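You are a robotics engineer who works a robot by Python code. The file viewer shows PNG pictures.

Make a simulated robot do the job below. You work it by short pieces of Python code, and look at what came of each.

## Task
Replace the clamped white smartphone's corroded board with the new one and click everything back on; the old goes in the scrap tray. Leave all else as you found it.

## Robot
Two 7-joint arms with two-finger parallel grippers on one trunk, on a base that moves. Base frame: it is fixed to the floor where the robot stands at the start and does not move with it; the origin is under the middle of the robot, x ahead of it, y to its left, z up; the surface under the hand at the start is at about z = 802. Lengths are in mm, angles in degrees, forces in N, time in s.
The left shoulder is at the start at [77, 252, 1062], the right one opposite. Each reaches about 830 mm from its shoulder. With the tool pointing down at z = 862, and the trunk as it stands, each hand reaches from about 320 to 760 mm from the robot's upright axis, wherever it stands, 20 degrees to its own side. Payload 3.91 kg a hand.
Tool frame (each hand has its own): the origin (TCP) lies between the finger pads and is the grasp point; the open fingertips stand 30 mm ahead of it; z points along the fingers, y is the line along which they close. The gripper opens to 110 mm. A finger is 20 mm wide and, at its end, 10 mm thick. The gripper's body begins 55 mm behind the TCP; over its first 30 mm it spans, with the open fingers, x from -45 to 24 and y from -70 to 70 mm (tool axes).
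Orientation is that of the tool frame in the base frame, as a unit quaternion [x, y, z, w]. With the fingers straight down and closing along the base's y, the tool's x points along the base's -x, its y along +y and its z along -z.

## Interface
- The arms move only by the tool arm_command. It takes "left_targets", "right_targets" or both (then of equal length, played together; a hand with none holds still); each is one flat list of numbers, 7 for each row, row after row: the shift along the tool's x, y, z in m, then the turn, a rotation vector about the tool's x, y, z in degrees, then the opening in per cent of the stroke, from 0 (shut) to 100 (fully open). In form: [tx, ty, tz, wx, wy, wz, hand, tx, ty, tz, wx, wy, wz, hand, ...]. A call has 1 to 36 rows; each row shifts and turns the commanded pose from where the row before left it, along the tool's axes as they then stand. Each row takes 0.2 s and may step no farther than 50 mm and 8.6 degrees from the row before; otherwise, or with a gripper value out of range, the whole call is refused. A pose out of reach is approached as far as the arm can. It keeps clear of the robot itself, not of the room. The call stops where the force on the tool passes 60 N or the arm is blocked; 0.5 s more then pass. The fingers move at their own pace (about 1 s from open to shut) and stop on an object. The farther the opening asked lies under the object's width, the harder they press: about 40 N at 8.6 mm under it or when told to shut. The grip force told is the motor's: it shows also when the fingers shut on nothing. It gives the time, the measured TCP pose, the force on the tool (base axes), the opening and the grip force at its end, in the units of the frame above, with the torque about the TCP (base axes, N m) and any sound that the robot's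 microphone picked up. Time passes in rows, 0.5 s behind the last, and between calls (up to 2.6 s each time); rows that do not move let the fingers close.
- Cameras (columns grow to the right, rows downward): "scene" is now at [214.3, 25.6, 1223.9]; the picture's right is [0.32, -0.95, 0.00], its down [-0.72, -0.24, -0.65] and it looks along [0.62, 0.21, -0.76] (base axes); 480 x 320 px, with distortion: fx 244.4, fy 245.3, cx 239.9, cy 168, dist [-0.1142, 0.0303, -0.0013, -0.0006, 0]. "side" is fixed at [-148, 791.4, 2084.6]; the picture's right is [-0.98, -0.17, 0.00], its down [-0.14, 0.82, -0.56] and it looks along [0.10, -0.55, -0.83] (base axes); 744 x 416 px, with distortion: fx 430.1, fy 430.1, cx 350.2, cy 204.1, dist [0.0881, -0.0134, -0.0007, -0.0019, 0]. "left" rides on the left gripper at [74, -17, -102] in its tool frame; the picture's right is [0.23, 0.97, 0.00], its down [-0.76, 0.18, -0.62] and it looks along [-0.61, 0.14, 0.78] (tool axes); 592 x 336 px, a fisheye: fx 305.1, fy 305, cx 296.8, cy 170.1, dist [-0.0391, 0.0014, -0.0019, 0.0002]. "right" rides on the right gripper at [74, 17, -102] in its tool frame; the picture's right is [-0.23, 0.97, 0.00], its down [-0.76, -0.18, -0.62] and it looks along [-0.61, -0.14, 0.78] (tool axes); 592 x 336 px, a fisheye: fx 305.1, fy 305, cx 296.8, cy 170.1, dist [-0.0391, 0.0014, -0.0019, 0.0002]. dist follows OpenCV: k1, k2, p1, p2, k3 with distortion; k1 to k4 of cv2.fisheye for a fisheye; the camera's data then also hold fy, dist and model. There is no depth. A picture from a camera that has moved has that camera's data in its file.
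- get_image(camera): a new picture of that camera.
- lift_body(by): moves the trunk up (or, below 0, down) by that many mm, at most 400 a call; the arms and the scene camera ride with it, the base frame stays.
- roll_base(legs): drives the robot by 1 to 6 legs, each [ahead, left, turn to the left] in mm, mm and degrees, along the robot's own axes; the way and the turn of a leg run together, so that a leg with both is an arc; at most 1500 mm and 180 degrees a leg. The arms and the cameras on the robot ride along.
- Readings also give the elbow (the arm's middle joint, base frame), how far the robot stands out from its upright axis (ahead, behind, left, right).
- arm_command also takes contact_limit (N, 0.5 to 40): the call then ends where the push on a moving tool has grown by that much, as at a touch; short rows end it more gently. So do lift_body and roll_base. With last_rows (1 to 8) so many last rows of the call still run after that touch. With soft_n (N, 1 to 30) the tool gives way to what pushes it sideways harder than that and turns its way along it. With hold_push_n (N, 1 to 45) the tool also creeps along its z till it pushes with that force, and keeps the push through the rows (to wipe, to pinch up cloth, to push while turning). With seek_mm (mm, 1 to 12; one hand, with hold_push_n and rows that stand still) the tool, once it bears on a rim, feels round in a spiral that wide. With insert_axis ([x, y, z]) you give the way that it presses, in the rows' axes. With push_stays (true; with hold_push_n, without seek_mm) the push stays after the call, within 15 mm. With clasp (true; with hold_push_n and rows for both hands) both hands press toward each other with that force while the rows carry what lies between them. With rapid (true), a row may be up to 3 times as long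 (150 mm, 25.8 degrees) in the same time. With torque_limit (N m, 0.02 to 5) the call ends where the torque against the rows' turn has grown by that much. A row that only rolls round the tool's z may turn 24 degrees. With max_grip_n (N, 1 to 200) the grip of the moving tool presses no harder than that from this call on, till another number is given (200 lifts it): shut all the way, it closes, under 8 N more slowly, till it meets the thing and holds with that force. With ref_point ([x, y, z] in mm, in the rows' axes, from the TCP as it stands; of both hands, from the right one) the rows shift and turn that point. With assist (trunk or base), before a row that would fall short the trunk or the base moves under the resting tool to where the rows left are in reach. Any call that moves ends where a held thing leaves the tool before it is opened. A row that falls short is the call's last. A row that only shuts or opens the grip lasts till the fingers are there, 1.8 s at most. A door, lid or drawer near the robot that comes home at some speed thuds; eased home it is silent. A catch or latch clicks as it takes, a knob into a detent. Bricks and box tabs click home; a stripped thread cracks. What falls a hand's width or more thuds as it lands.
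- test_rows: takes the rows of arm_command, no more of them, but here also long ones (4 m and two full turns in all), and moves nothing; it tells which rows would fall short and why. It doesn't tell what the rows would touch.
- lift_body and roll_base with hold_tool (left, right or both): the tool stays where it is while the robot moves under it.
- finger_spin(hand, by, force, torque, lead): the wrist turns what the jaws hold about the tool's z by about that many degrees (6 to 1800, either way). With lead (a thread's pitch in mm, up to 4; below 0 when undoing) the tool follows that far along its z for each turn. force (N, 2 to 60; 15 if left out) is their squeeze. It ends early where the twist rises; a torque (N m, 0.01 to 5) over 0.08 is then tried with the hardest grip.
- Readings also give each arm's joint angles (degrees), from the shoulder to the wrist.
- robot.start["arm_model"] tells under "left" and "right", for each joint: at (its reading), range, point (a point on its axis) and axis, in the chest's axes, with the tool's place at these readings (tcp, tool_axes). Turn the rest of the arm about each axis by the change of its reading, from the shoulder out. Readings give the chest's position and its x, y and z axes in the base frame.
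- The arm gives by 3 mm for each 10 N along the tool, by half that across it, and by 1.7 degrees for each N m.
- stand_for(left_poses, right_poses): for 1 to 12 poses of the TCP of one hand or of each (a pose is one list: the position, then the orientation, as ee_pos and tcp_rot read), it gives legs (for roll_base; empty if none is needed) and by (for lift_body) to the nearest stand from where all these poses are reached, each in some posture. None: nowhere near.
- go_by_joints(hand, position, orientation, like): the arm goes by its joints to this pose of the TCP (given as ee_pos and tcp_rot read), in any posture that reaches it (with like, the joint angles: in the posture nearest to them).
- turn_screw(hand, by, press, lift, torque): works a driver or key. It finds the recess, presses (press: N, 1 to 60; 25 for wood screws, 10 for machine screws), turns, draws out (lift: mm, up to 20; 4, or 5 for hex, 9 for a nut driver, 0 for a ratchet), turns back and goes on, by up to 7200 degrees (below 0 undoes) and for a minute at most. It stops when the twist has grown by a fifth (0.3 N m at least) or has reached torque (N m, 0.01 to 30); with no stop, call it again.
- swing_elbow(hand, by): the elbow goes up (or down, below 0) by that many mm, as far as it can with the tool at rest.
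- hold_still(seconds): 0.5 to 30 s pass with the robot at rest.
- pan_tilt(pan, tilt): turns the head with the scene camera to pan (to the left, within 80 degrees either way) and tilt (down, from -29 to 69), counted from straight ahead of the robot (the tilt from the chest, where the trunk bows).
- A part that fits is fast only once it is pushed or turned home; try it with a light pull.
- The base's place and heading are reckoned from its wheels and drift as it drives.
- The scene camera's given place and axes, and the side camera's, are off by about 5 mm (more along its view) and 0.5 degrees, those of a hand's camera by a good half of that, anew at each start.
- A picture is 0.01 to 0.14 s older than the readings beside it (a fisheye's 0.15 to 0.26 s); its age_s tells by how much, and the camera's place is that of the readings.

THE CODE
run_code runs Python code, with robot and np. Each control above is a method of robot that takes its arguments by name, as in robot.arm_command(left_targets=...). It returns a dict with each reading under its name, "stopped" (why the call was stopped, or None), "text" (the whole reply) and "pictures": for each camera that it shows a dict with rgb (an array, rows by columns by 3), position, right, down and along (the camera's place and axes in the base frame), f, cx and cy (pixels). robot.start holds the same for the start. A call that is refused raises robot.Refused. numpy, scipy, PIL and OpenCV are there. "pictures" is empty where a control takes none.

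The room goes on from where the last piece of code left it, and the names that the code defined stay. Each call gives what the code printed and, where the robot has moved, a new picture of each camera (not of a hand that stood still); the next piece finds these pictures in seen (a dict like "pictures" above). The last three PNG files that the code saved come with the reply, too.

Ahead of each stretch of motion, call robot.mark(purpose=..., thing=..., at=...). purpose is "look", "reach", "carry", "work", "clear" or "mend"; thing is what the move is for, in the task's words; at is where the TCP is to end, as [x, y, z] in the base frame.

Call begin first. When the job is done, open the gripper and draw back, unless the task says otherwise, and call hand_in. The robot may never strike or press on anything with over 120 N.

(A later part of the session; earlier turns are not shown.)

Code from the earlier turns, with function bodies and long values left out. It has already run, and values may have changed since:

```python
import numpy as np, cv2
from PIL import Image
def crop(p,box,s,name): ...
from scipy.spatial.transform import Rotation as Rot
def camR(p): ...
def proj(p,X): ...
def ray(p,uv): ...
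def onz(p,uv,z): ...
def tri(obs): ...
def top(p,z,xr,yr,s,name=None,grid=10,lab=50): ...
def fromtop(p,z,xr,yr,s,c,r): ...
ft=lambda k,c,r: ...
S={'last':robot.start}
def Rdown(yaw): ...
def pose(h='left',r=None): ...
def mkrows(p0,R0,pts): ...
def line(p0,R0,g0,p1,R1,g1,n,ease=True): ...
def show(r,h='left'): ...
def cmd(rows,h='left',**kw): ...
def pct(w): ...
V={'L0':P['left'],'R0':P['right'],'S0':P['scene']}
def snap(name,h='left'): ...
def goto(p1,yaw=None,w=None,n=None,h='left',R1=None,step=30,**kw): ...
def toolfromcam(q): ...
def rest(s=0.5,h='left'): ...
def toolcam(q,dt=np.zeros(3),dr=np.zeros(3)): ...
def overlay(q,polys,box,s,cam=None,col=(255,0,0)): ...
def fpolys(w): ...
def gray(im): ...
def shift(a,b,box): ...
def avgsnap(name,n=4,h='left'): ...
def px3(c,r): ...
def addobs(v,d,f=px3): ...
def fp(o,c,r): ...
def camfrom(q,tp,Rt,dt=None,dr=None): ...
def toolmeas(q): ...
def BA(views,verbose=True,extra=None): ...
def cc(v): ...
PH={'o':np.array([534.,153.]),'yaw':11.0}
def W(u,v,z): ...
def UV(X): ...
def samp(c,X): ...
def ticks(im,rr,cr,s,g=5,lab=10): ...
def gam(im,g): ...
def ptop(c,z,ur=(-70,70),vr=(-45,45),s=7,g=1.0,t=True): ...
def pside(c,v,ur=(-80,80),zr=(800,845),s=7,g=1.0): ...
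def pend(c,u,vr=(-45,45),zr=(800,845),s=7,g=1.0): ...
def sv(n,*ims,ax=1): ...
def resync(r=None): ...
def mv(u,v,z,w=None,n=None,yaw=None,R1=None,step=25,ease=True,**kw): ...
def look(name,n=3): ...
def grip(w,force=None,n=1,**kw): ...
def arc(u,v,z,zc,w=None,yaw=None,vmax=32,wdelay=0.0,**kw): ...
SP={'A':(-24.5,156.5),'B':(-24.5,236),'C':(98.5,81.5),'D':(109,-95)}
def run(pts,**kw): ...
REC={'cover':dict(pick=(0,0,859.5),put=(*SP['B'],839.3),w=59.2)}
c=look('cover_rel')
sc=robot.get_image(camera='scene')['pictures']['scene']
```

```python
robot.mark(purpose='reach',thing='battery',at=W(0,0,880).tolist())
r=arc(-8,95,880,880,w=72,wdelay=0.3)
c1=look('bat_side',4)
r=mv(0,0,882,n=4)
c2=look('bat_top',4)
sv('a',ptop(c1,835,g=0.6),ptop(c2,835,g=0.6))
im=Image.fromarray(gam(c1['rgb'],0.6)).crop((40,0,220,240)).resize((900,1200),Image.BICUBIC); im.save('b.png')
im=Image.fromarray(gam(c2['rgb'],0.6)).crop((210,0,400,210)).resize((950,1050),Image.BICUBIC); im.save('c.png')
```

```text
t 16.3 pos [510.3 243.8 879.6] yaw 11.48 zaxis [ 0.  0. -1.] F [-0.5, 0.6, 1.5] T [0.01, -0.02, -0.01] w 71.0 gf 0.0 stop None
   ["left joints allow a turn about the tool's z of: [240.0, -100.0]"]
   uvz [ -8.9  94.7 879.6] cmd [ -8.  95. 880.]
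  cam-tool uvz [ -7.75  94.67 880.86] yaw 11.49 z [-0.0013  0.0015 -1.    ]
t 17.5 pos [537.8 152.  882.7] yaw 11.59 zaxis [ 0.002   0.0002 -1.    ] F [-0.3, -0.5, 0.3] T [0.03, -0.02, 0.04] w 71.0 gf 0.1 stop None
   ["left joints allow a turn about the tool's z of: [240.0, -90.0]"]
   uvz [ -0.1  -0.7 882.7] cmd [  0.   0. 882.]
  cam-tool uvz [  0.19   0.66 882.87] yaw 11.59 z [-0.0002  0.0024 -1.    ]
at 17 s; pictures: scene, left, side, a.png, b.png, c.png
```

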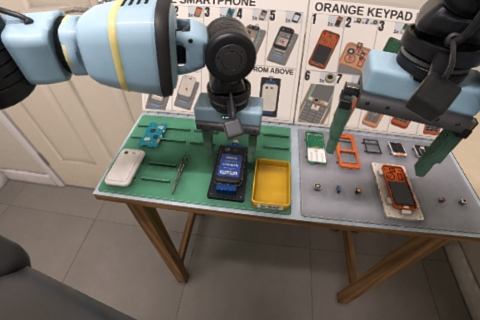

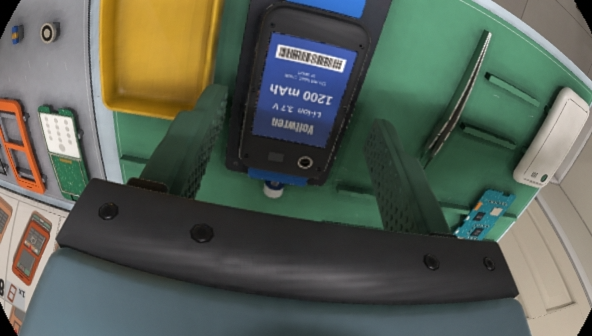

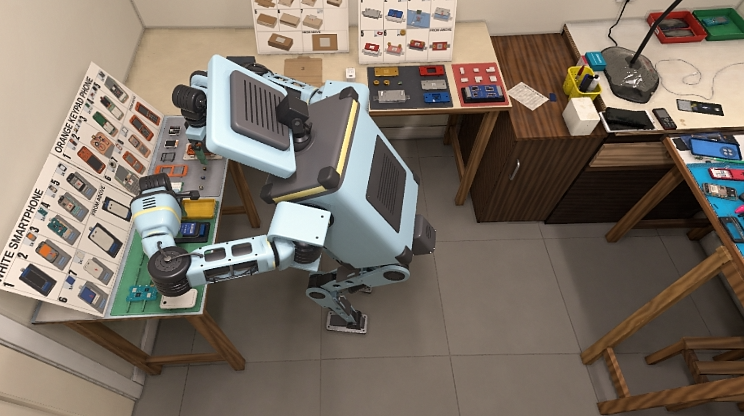

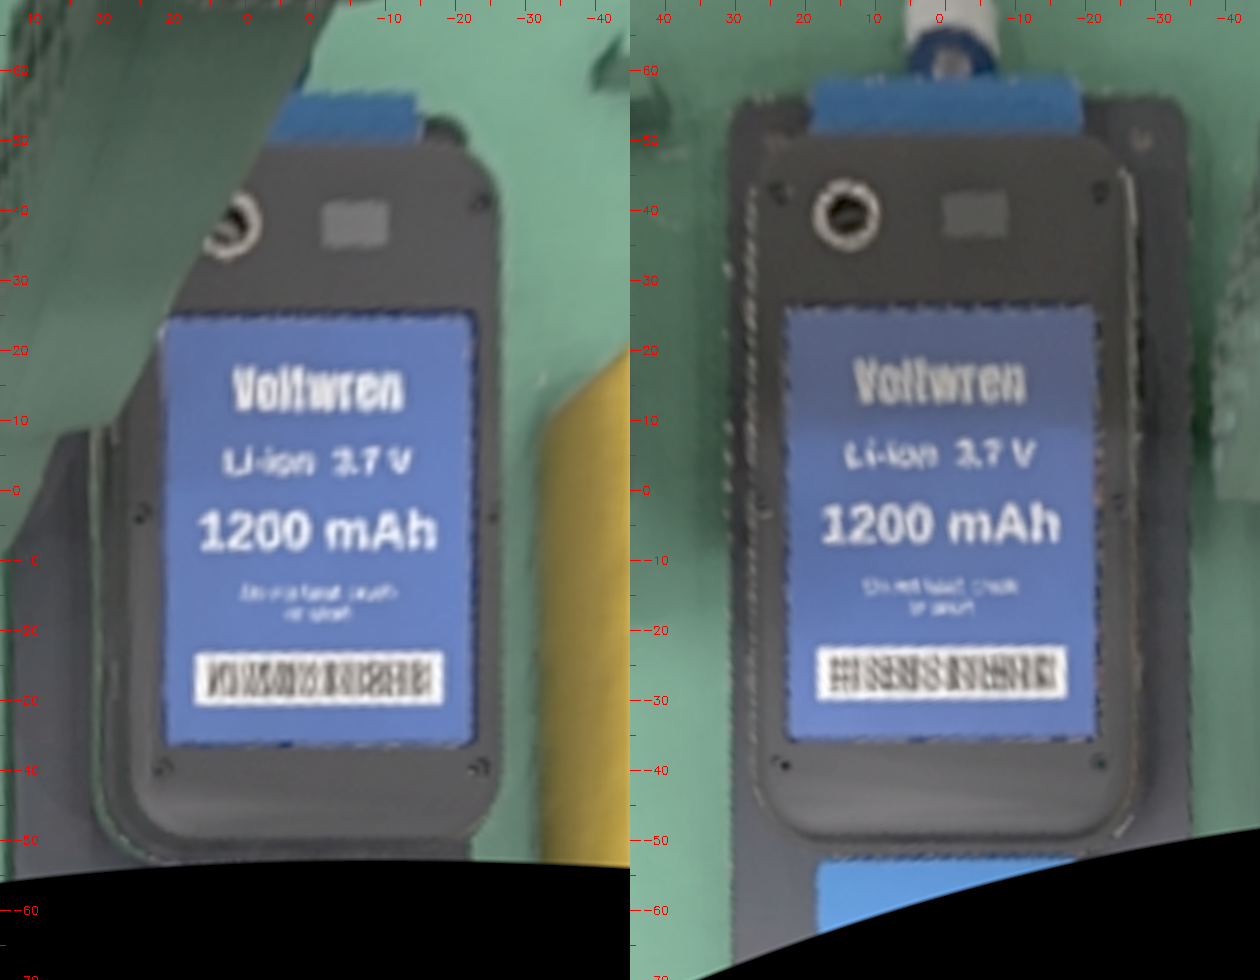

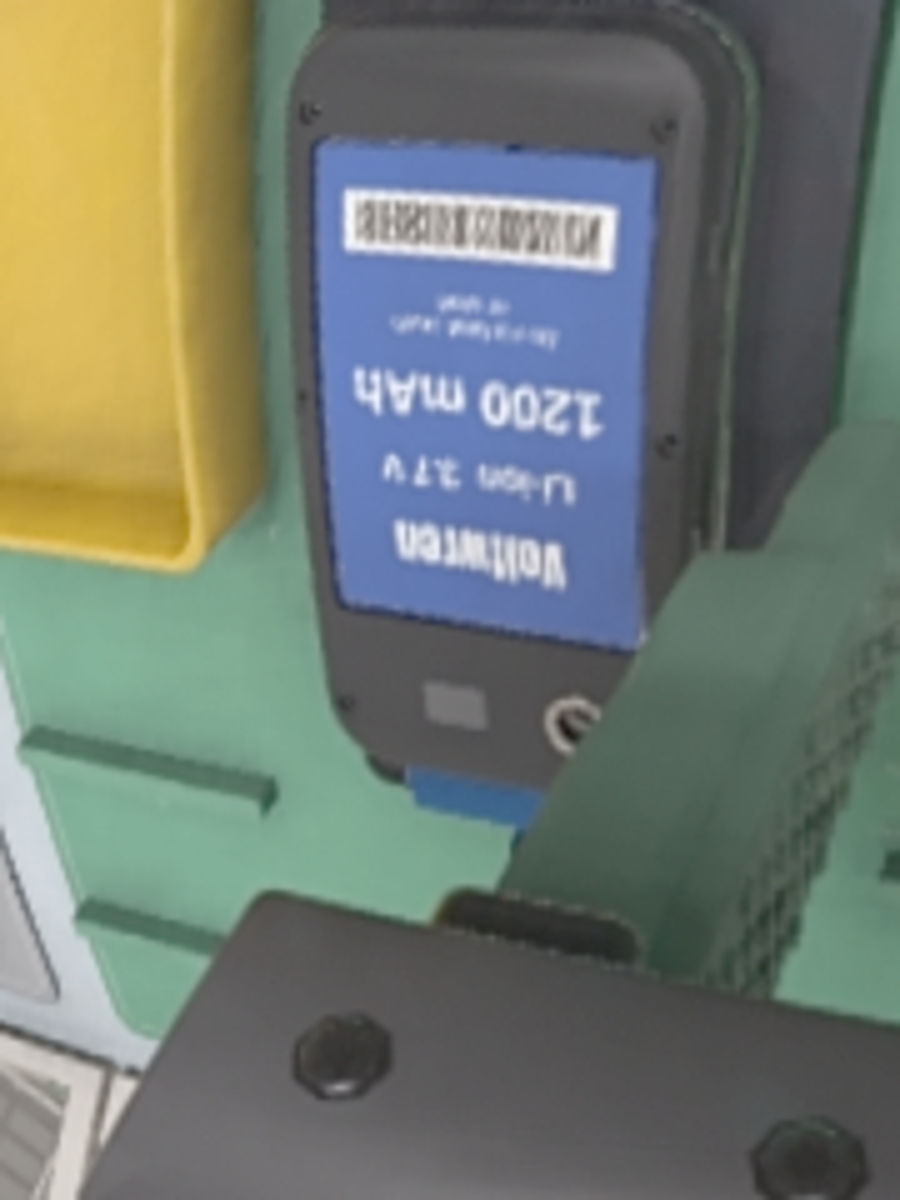

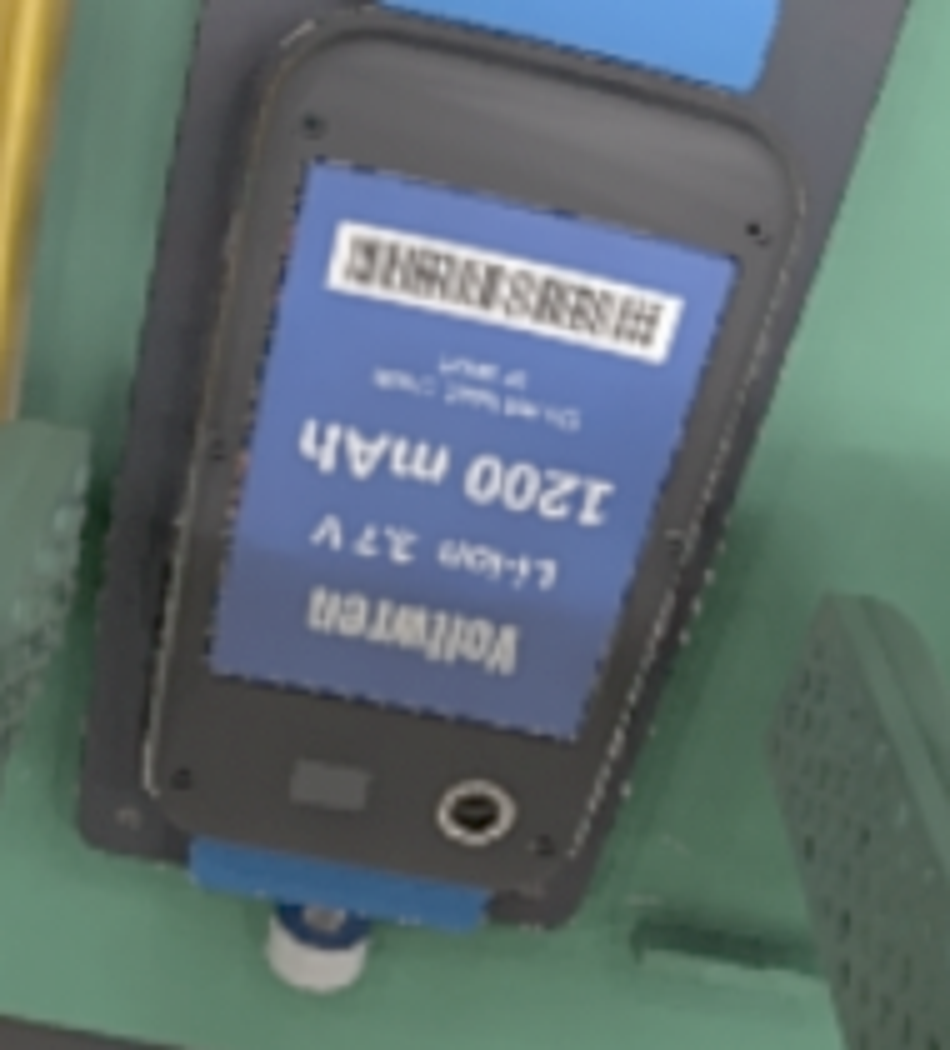

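```python
def patch(c,X,h=6,s=4):
    uvz=UV(np.asarray(X)); us=uvz[0]+np.arange(h,-h-1e-6,-1/s); vs=uvz[1]+np.arange(h,-h-1e-6,-1/s)
    return samp(c,W(us[:,None],vs[None,:],uvz[2]))
def match(cref,X,c,h=5,srch=3.5,s=4):
    """find in camera c the pixel of the (flat, level) feature that cref shows at X"""
    A=np.sqrt(patch(cref,X,h,s).astype(np.float32)); B=np.sqrt(patch(c,X,h+srch,s).astype(np.float32))
    m=cv2.matchTemplate(B,A,cv2.TM_CCOEFF_NORMED); i,j=np.unravel_index(m.argmax(),m.shape)
    if i in (0,m.shape[0]-1) or j in (0,m.shape[1]-1): return None,0,None
    di=0.5*(m[i-1,j]-m[i+1,j])/(m[i-1,j]-2*m[i,j]+m[i+1,j]); dj=0.5*(m[i,j-1]-m[i,j+1])/(m[i,j-1]-2*m[i,j]+m[i,j+1])
    d=-(np.array([i+di,j+dj])-(np.array(m.shape)-1)/2)/s
    uvz=UV(np.asarray(X)); return proj(c,W(uvz[0]+d[0],uvz[1]+d[1],uvz[2])),float(m[i,j]),d
def height(cref,c,u,v,z,h=4):
    X=W(u,v,z); p,sc_,d=match(cref,X,c,h)
    if p is None: return None
    Y,e=tri([(cref,proj(cref,X)),(c,p)]); return UV(Y).round(2),round(sc_,2),d.round(2)
for n,(u,v,z) in dict(barL=(-26,15,835),barR=(-26,-14,835),t1200=(-5,10,835),mah=(-5,-10,835),volt=(15,-6,835),spk=(39.5,-4.3,835),hR=(42.5,-22,835),hBL=(-39,23,835),hBR=(-39,-22,835)).items():
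    print(n,height(c2,c1,u,v,z,h=5 if n!='hR' else 2.5))
sv('a',ptop(c1,824,g=0.6,ur=(-70,85)),ptop(c2,824,g=0.6,ur=(-70,85)))
sv('b',pside(c1,27,g=0.5,zr=(805,845)),pside(c1,29.5,g=0.5,zr=(805,845)),pside(cc('cover_overB'),27.5,g=0.5,zr=(805,845)),ax=0)
```

```text
barL (array([-26.94,  14.57, 836.66]), 0.95, array([-0.79, -1.11]))
barR (array([-26.89, -14.07, 836.42]), 0.96, array([-0.85, -0.91]))
t1200 (array([ -6.29,   9.61, 836.68]), 0.97, array([-1.  , -1.11]))
mah (array([ -6.24, -10.13, 836.54]), 0.97, array([-1.03, -0.96]))
volt (array([ 13.44,  -6.19, 836.66]), 0.97, array([-1.12, -1.02]))
spk (array([ 37.01,  -4.58, 837.34]), 0.98, array([-1.38, -1.44]))
hR (array([ 39.71, -21.96, 837.58]), 0.72, array([-1.51, -1.49]))
hBL (array([-39.83,  22.31, 837.36]), 0.74, array([-0.5 , -1.58]))
hBR (array([-38.9 , -22.06, 833.54]), 0.7, array([-0.52,  0.93]))
at 17 s; pictures: a.png, b.png
```

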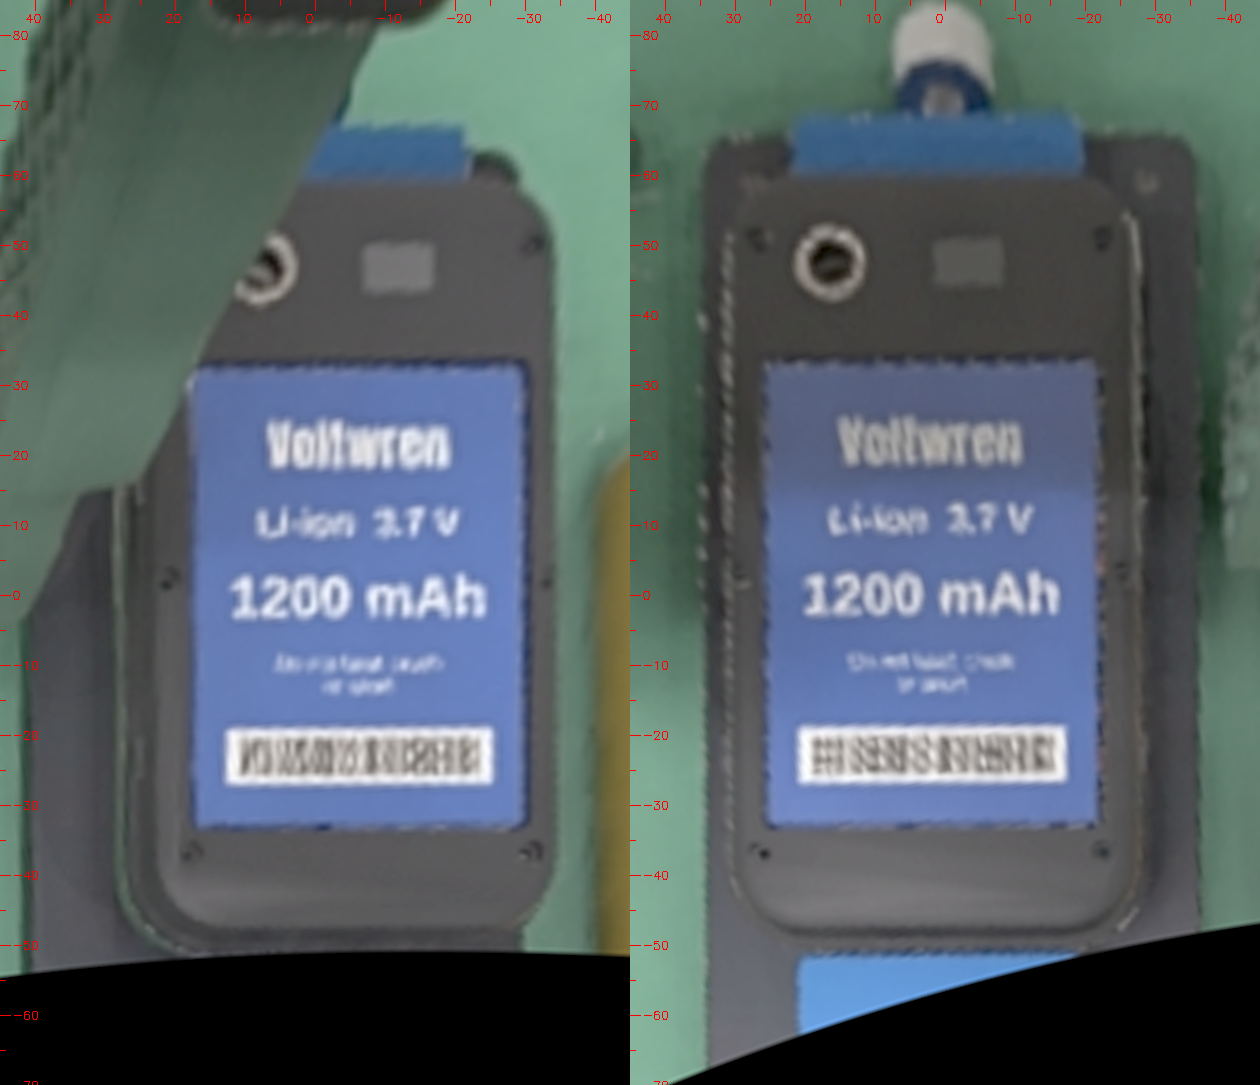

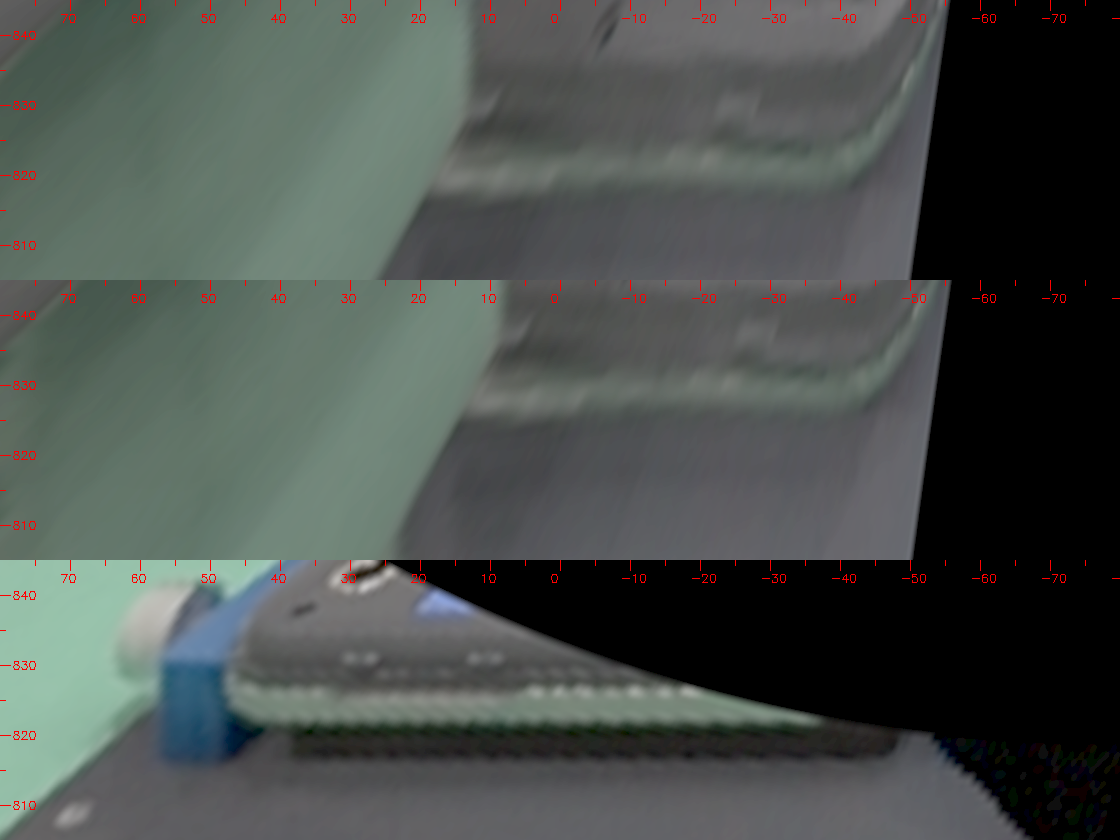

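```python
robot.mark(purpose='reach',thing='black frame round the battery',at=W(0,0,860).tolist())
r=mv(0,0,859.7,w=65,n=4,contact_limit=4)
c=look('frame_pre')
r=grip(0,24)
c=look('frame_grip')
sv('a',ptop(c,836,g=0.6),ptop(c,830,g=0.6))
```

```text
t 19.0 pos [537.4 152.9 859.6] yaw 11.48 zaxis [-0.0002  0.002  -1.    ] F [-0.4, -0.6, -0.1] T [0.0, 0.01, -0.01] w 65.3 gf 0.1 stop None
   ["left joints allow a turn about the tool's z of: [240.0, -90.0]"]
   uvz [ -0.3   0.3 859.6] cmd [  0.    0.  859.7]
  cam-tool uvz [ -0.42   0.67 860.4 ] yaw 11.43 z [-0.0019  0.0042 -1.    ]
t 19.8 pos [536.2 153.  860.4] yaw 11.48 zaxis [-0.0002  0.002  -1.    ] F [-0.3, -0.3, 0.8] T [0.01, -0.01, -0.01] w 54.6 gf 22.5 stop None
   ["left joints allow a turn about the tool's z of: [240.0, -90.0]"]
   uvz [ -1.4   0.6 860.4] cmd [  0.    0.  859.7]
  cam-tool uvz [  0.1    0.16 861.31] yaw 11.40 z [-0.002   0.0017 -1.    ]
at 20 s; pictures: scene, left, side, a.png
```

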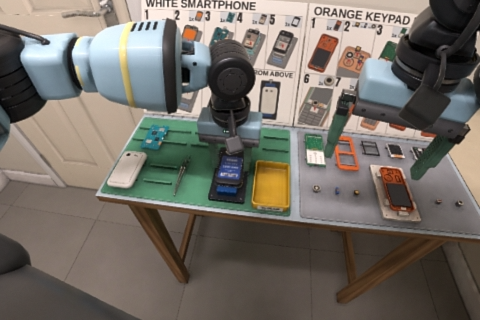

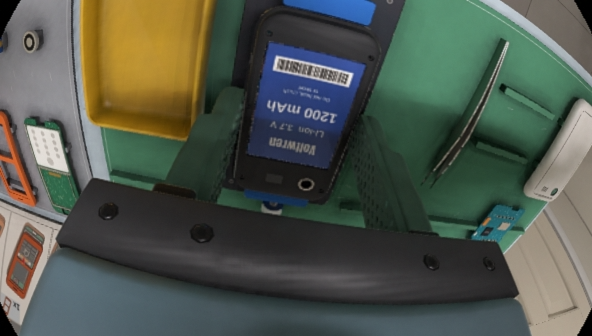

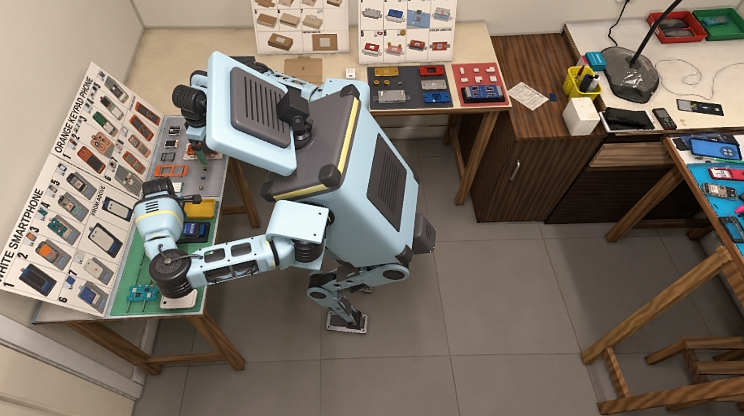

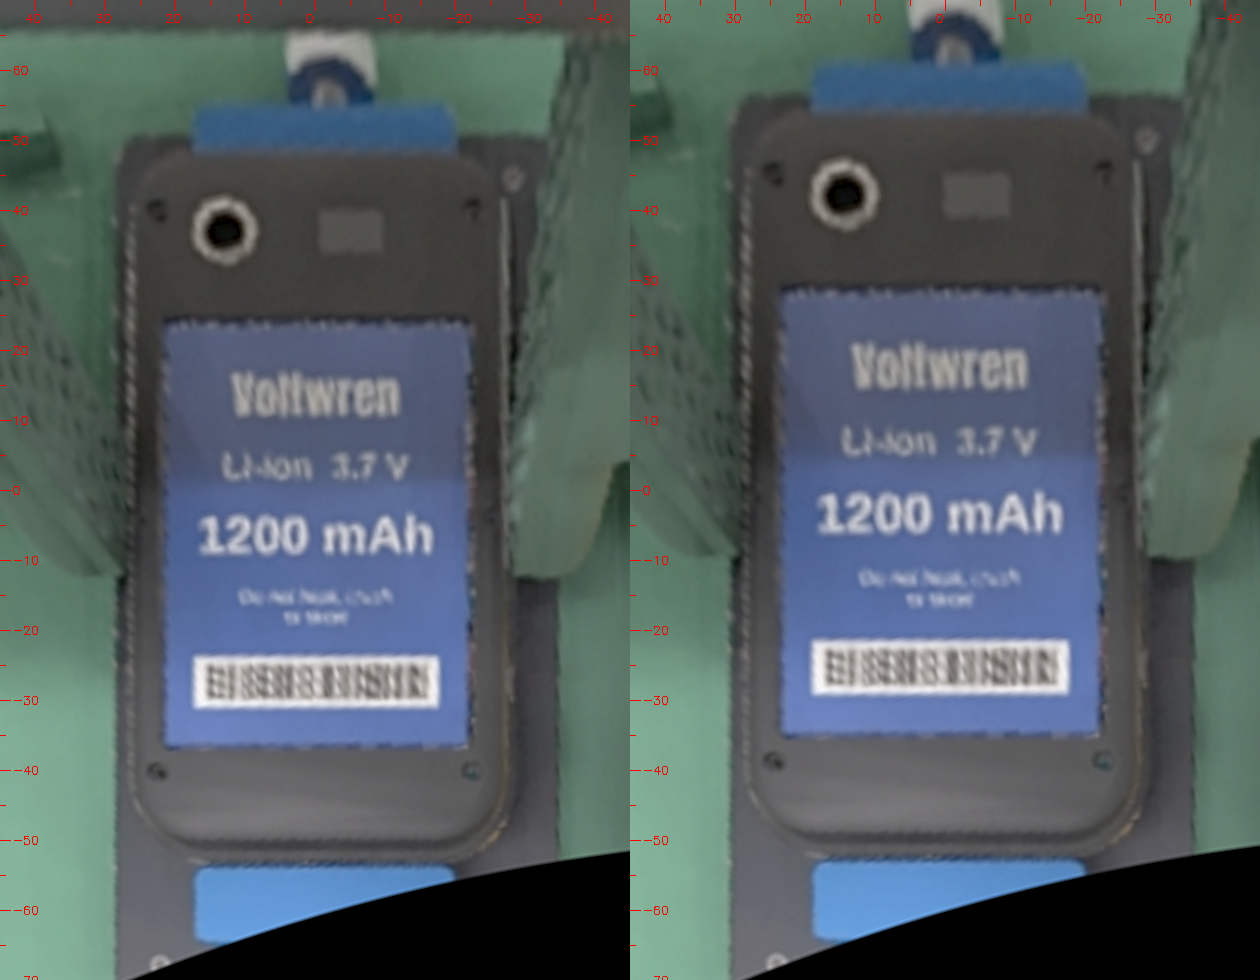

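```python
robot.mark(purpose='work',thing='black frame: pull it off',at=W(0,0,878).tolist())
r=mv(0,0,878,n=9,ease=False,contact_limit=22)
c=look('frame_up')
im=Image.fromarray(gam(c['rgb'],0.6)).crop((210,0,400,220)).resize((950,1100),Image.BICUBIC); im.save('c.png')
```

```text
t 22.0 pos [536.8 152.9 876.3] yaw 11.48 zaxis [-0.0002  0.002  -1.    ] F [-0.2, 0.1, 0.3] T [0.02, 0.01, 0.0] w 54.6 gf 22.2 stop None
   ["left joints allow a turn about the tool's z of: [240.0, -90.0]", 'heard: pop']
   uvz [ -0.9   0.4 876.3] cmd [  0.   0. 878.]
  cam-tool uvz [  0.56  -0.76 879.23] yaw 11.43 z [-0.0006  0.0021 -1.    ]
at 22 s; pictures: scene, left, side, c.png
```

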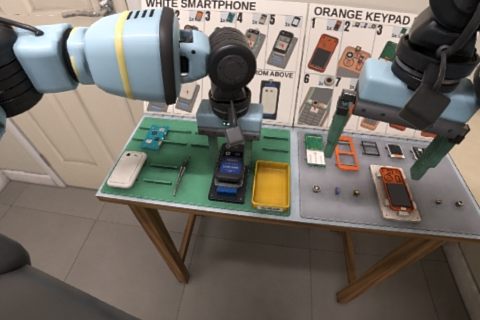

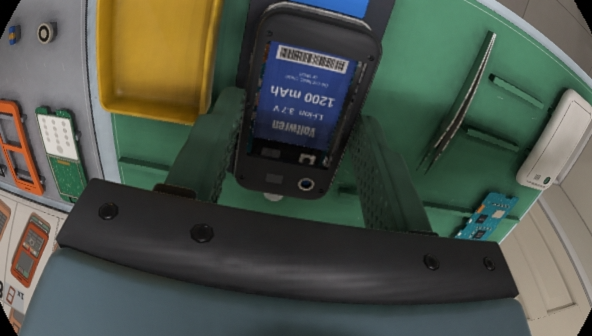

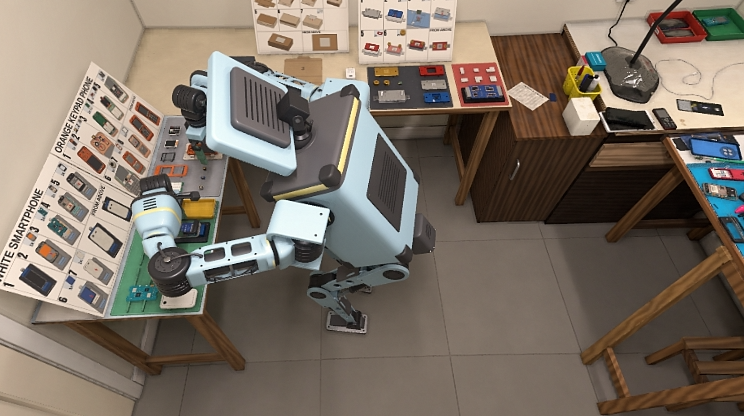

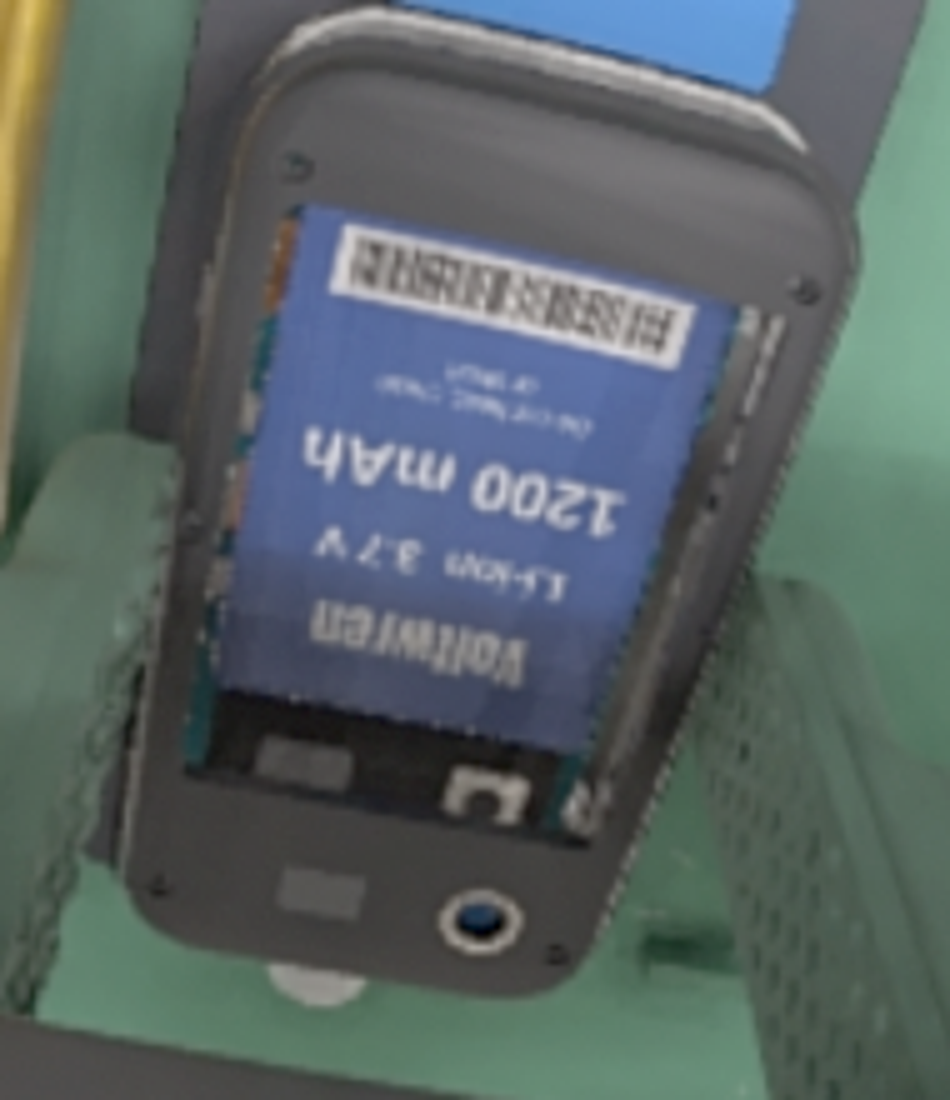

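```python
robot.mark(purpose='carry',thing='black frame',at=W(*SP['C'],841).tolist())
r=arc(*SP['C'],850,882)
c=look('frame_overC')
sv('a',ptop(c,810,ur=(20,170),vr=(-40,260),s=4,g=0.7))
```

```text
t 23.7 pos [616.4 253.5 850.2] yaw 11.48 zaxis [-0.0002  0.002  -1.    ] F [-1.0, -0.9, -0.4] T [0.0, 0.0, -0.01] w 54.6 gf 21.9 stop None
   ["left joints allow a turn about the tool's z of: [220.0, -120.0]"]
   uvz [ 97.   83.3 850.2] cmd [ 98.5  81.5 850. ]
  cam-tool uvz [ 98.61  83.19 849.69] yaw 11.47 z [-0.0021  0.0044 -1.    ]
at 24 s; pictures: scene, left, side, a.png
```

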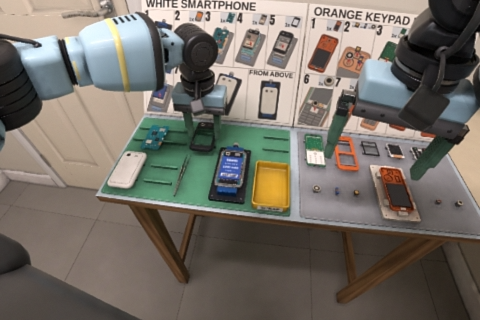

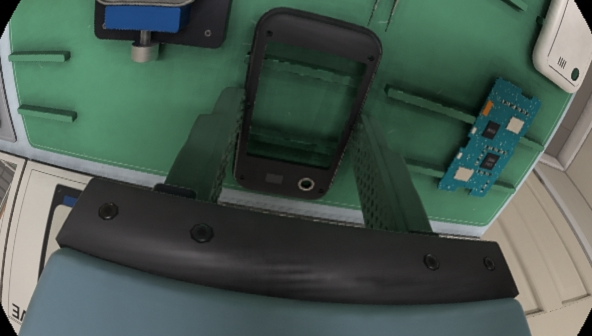

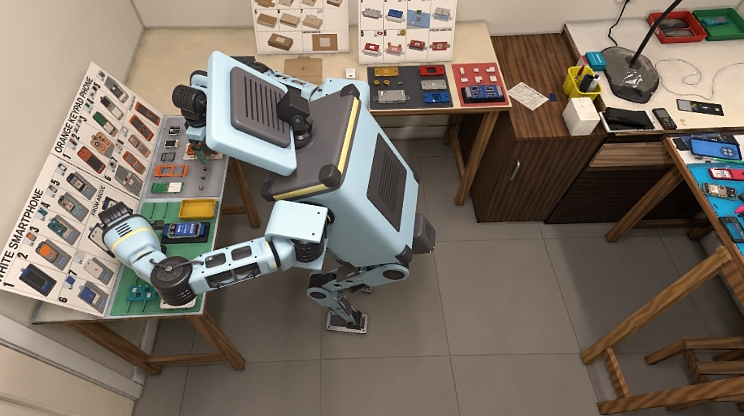

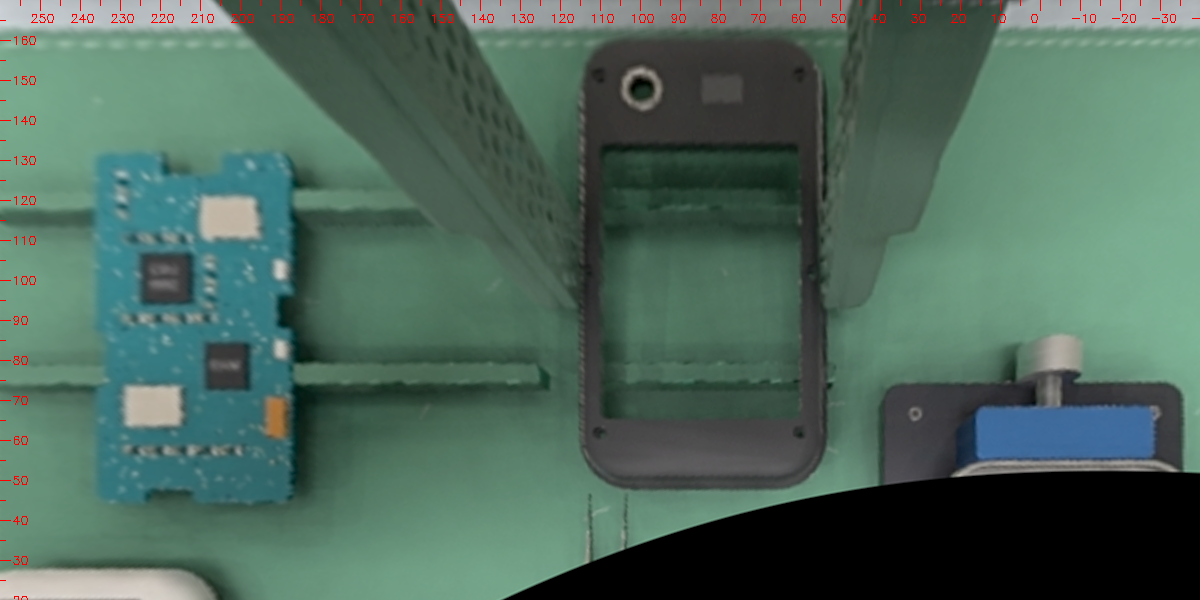

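```python
r=mv(*SP['C'],837,n=6,ease=False,contact_limit=2.5)
c=look('frame_onC')
REC['frame']=dict(pick=(0,0,859.7),put=tuple(UV(S['cp'])),w=54.6)
if r['stopped']:
    robot.mark(purpose='clear',thing='black frame',at=S['cp'].tolist())
    r=grip(64)
    c=look('frame_rel')
    sv('a',ptop(cc('frame_onC'),816,ur=(30,160),vr=(35,125),s=6,g=0.6),ptop(c,816,ur=(30,160),vr=(35,125),s=6,g=0.6))
```

```text
t 25.4 pos [617.5 252.6 842.9] yaw 11.48 zaxis [-0.0002  0.002  -1.    ] F [0.4, 0.7, 0.6] T [0.03, -0.03, 0.01] w 54.6 gf 22.5 stop stopped in row 6 (left hand): the force on the tool changed by as much as was asked; the commanded pose now lies on the row's line, as far along as the tool got
   ["left joints allow a turn about the tool's z of: [220.0, -120.0]", "stopped in row 6 (left hand): the force on the tool changed by as much as was asked; the commanded pose now lies on the row's line, as far along as the tool got"]
   uvz [ 97.9  82.2 842.9] cmd [ 98.5  81.5 842.9]
  cam-tool uvz [ 98.34  81.31 842.47] yaw 11.40 z [-0.0024  0.0043 -1.    ]
t 26.0 pos [617.5 252.8 842.8] yaw 11.48 zaxis [-0.0002  0.002  -1.    ] F [-0.3, 0.5, 0.7] T [0.0, -0.02, -0.03] w 63.5 gf 0.1 stop None
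   ["left joints allow a turn about the tool's z of: [220.0, -120.0]"]
   uvz [ 98.   82.4 842.8] cmd [ 98.5  81.5 842.9]
  cam-tool uvz [ 98.31  81.52 842.32] yaw 11.42 z [-0.003  0.004 -1.   ]
at 26 s; pictures: scene, left, side, a.png
```

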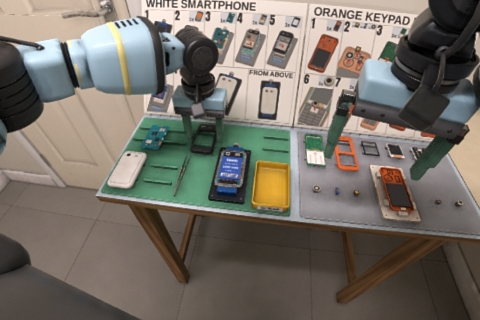

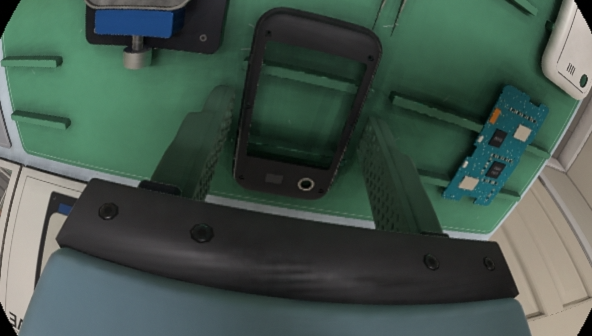

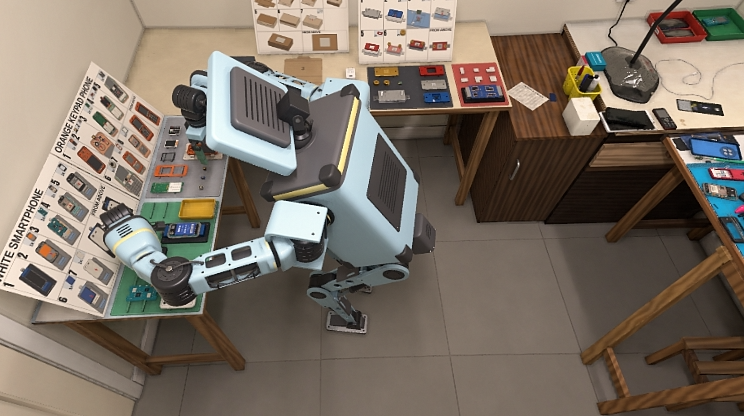

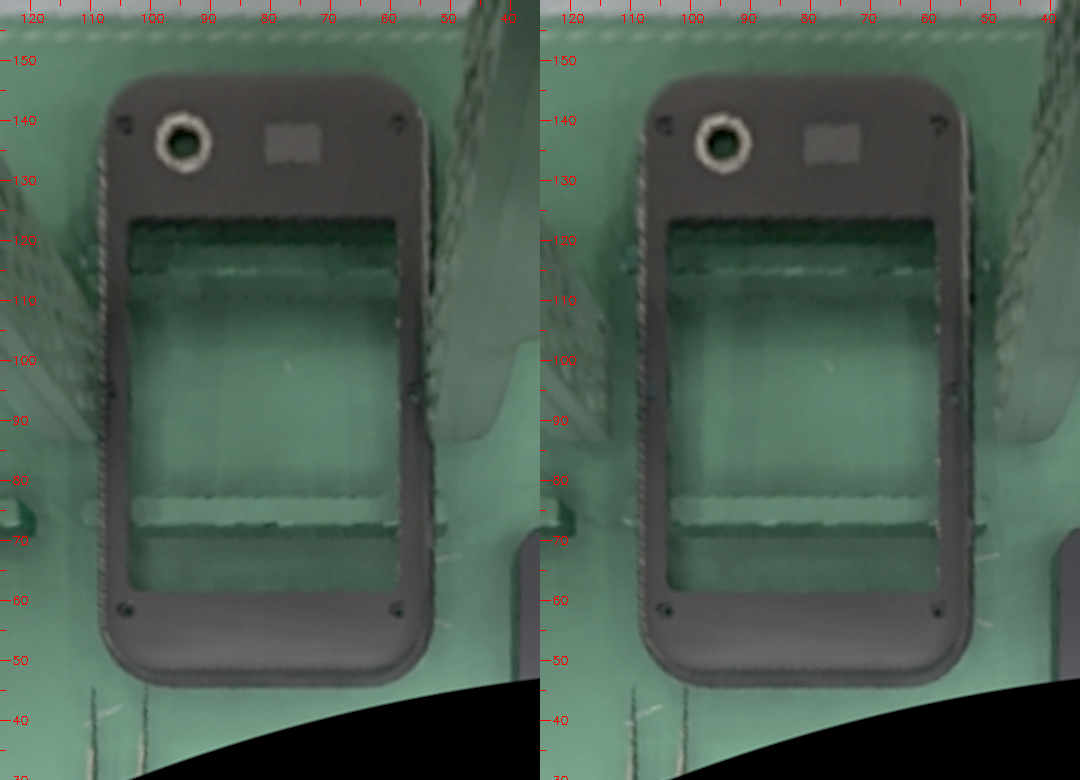

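```python
robot.mark(purpose='reach',thing='battery',at=W(-5,0,875).tolist())
r=arc(35,62,880,880,w=72,wdelay=0.4)
c1=look('b2_side',4)
r=mv(-5,0,876,n=3,w=64)
c2=look('b2_top',4)
sv('a',ptop(c1,830,g=0.6),ptop(c2,830,g=0.6))
im=Image.fromarray(gam(c1['rgb'],0.6)).crop((100,0,300,180)).resize((1200,1080),Image.BICUBIC); im.save('b.png')
im=Image.fromarray(gam(c2['rgb'],0.6)).crop((210,0,400,220)).resize((950,1100),Image.BICUBIC); im.save('c.png')
```

```text
t 27.4 pos [558.7 220.7 878.8] yaw 11.59 zaxis [ 0.002   0.0002 -1.    ] F [-0.2, -0.1, 0.8] T [0.0, 0.0, 0.01] w 71.9 gf 0.1 stop None
   ["left joints allow a turn about the tool's z of: [230.0, -110.0]"]
   uvz [ 34.   62.5 878.8] cmd [ 35.  62. 880.]
  cam-tool uvz [ 34.36  62.31 881.38] yaw 11.47 z [ 0.0003  0.0018 -1.    ]
t 28.5 pos [532.4 152.  877.1] yaw 11.59 zaxis [ 0.0018  0.0022 -1.    ] F [1.0, 0.7, 0.4] T [0.0, 0.0, 0.03] w 64.5 gf 0.0 stop None
   ["left joints allow a turn about the tool's z of: [240.0, -90.0]"]
   uvz [ -5.4   0.4 877.1] cmd [ -5.   0. 876.]
  cam-tool uvz [ -4.5   -0.06 877.05] yaw 11.60 z [-0.0006  0.003  -1.    ]
at 28 s; pictures: scene, left, side, a.png, b.png, c.png
```

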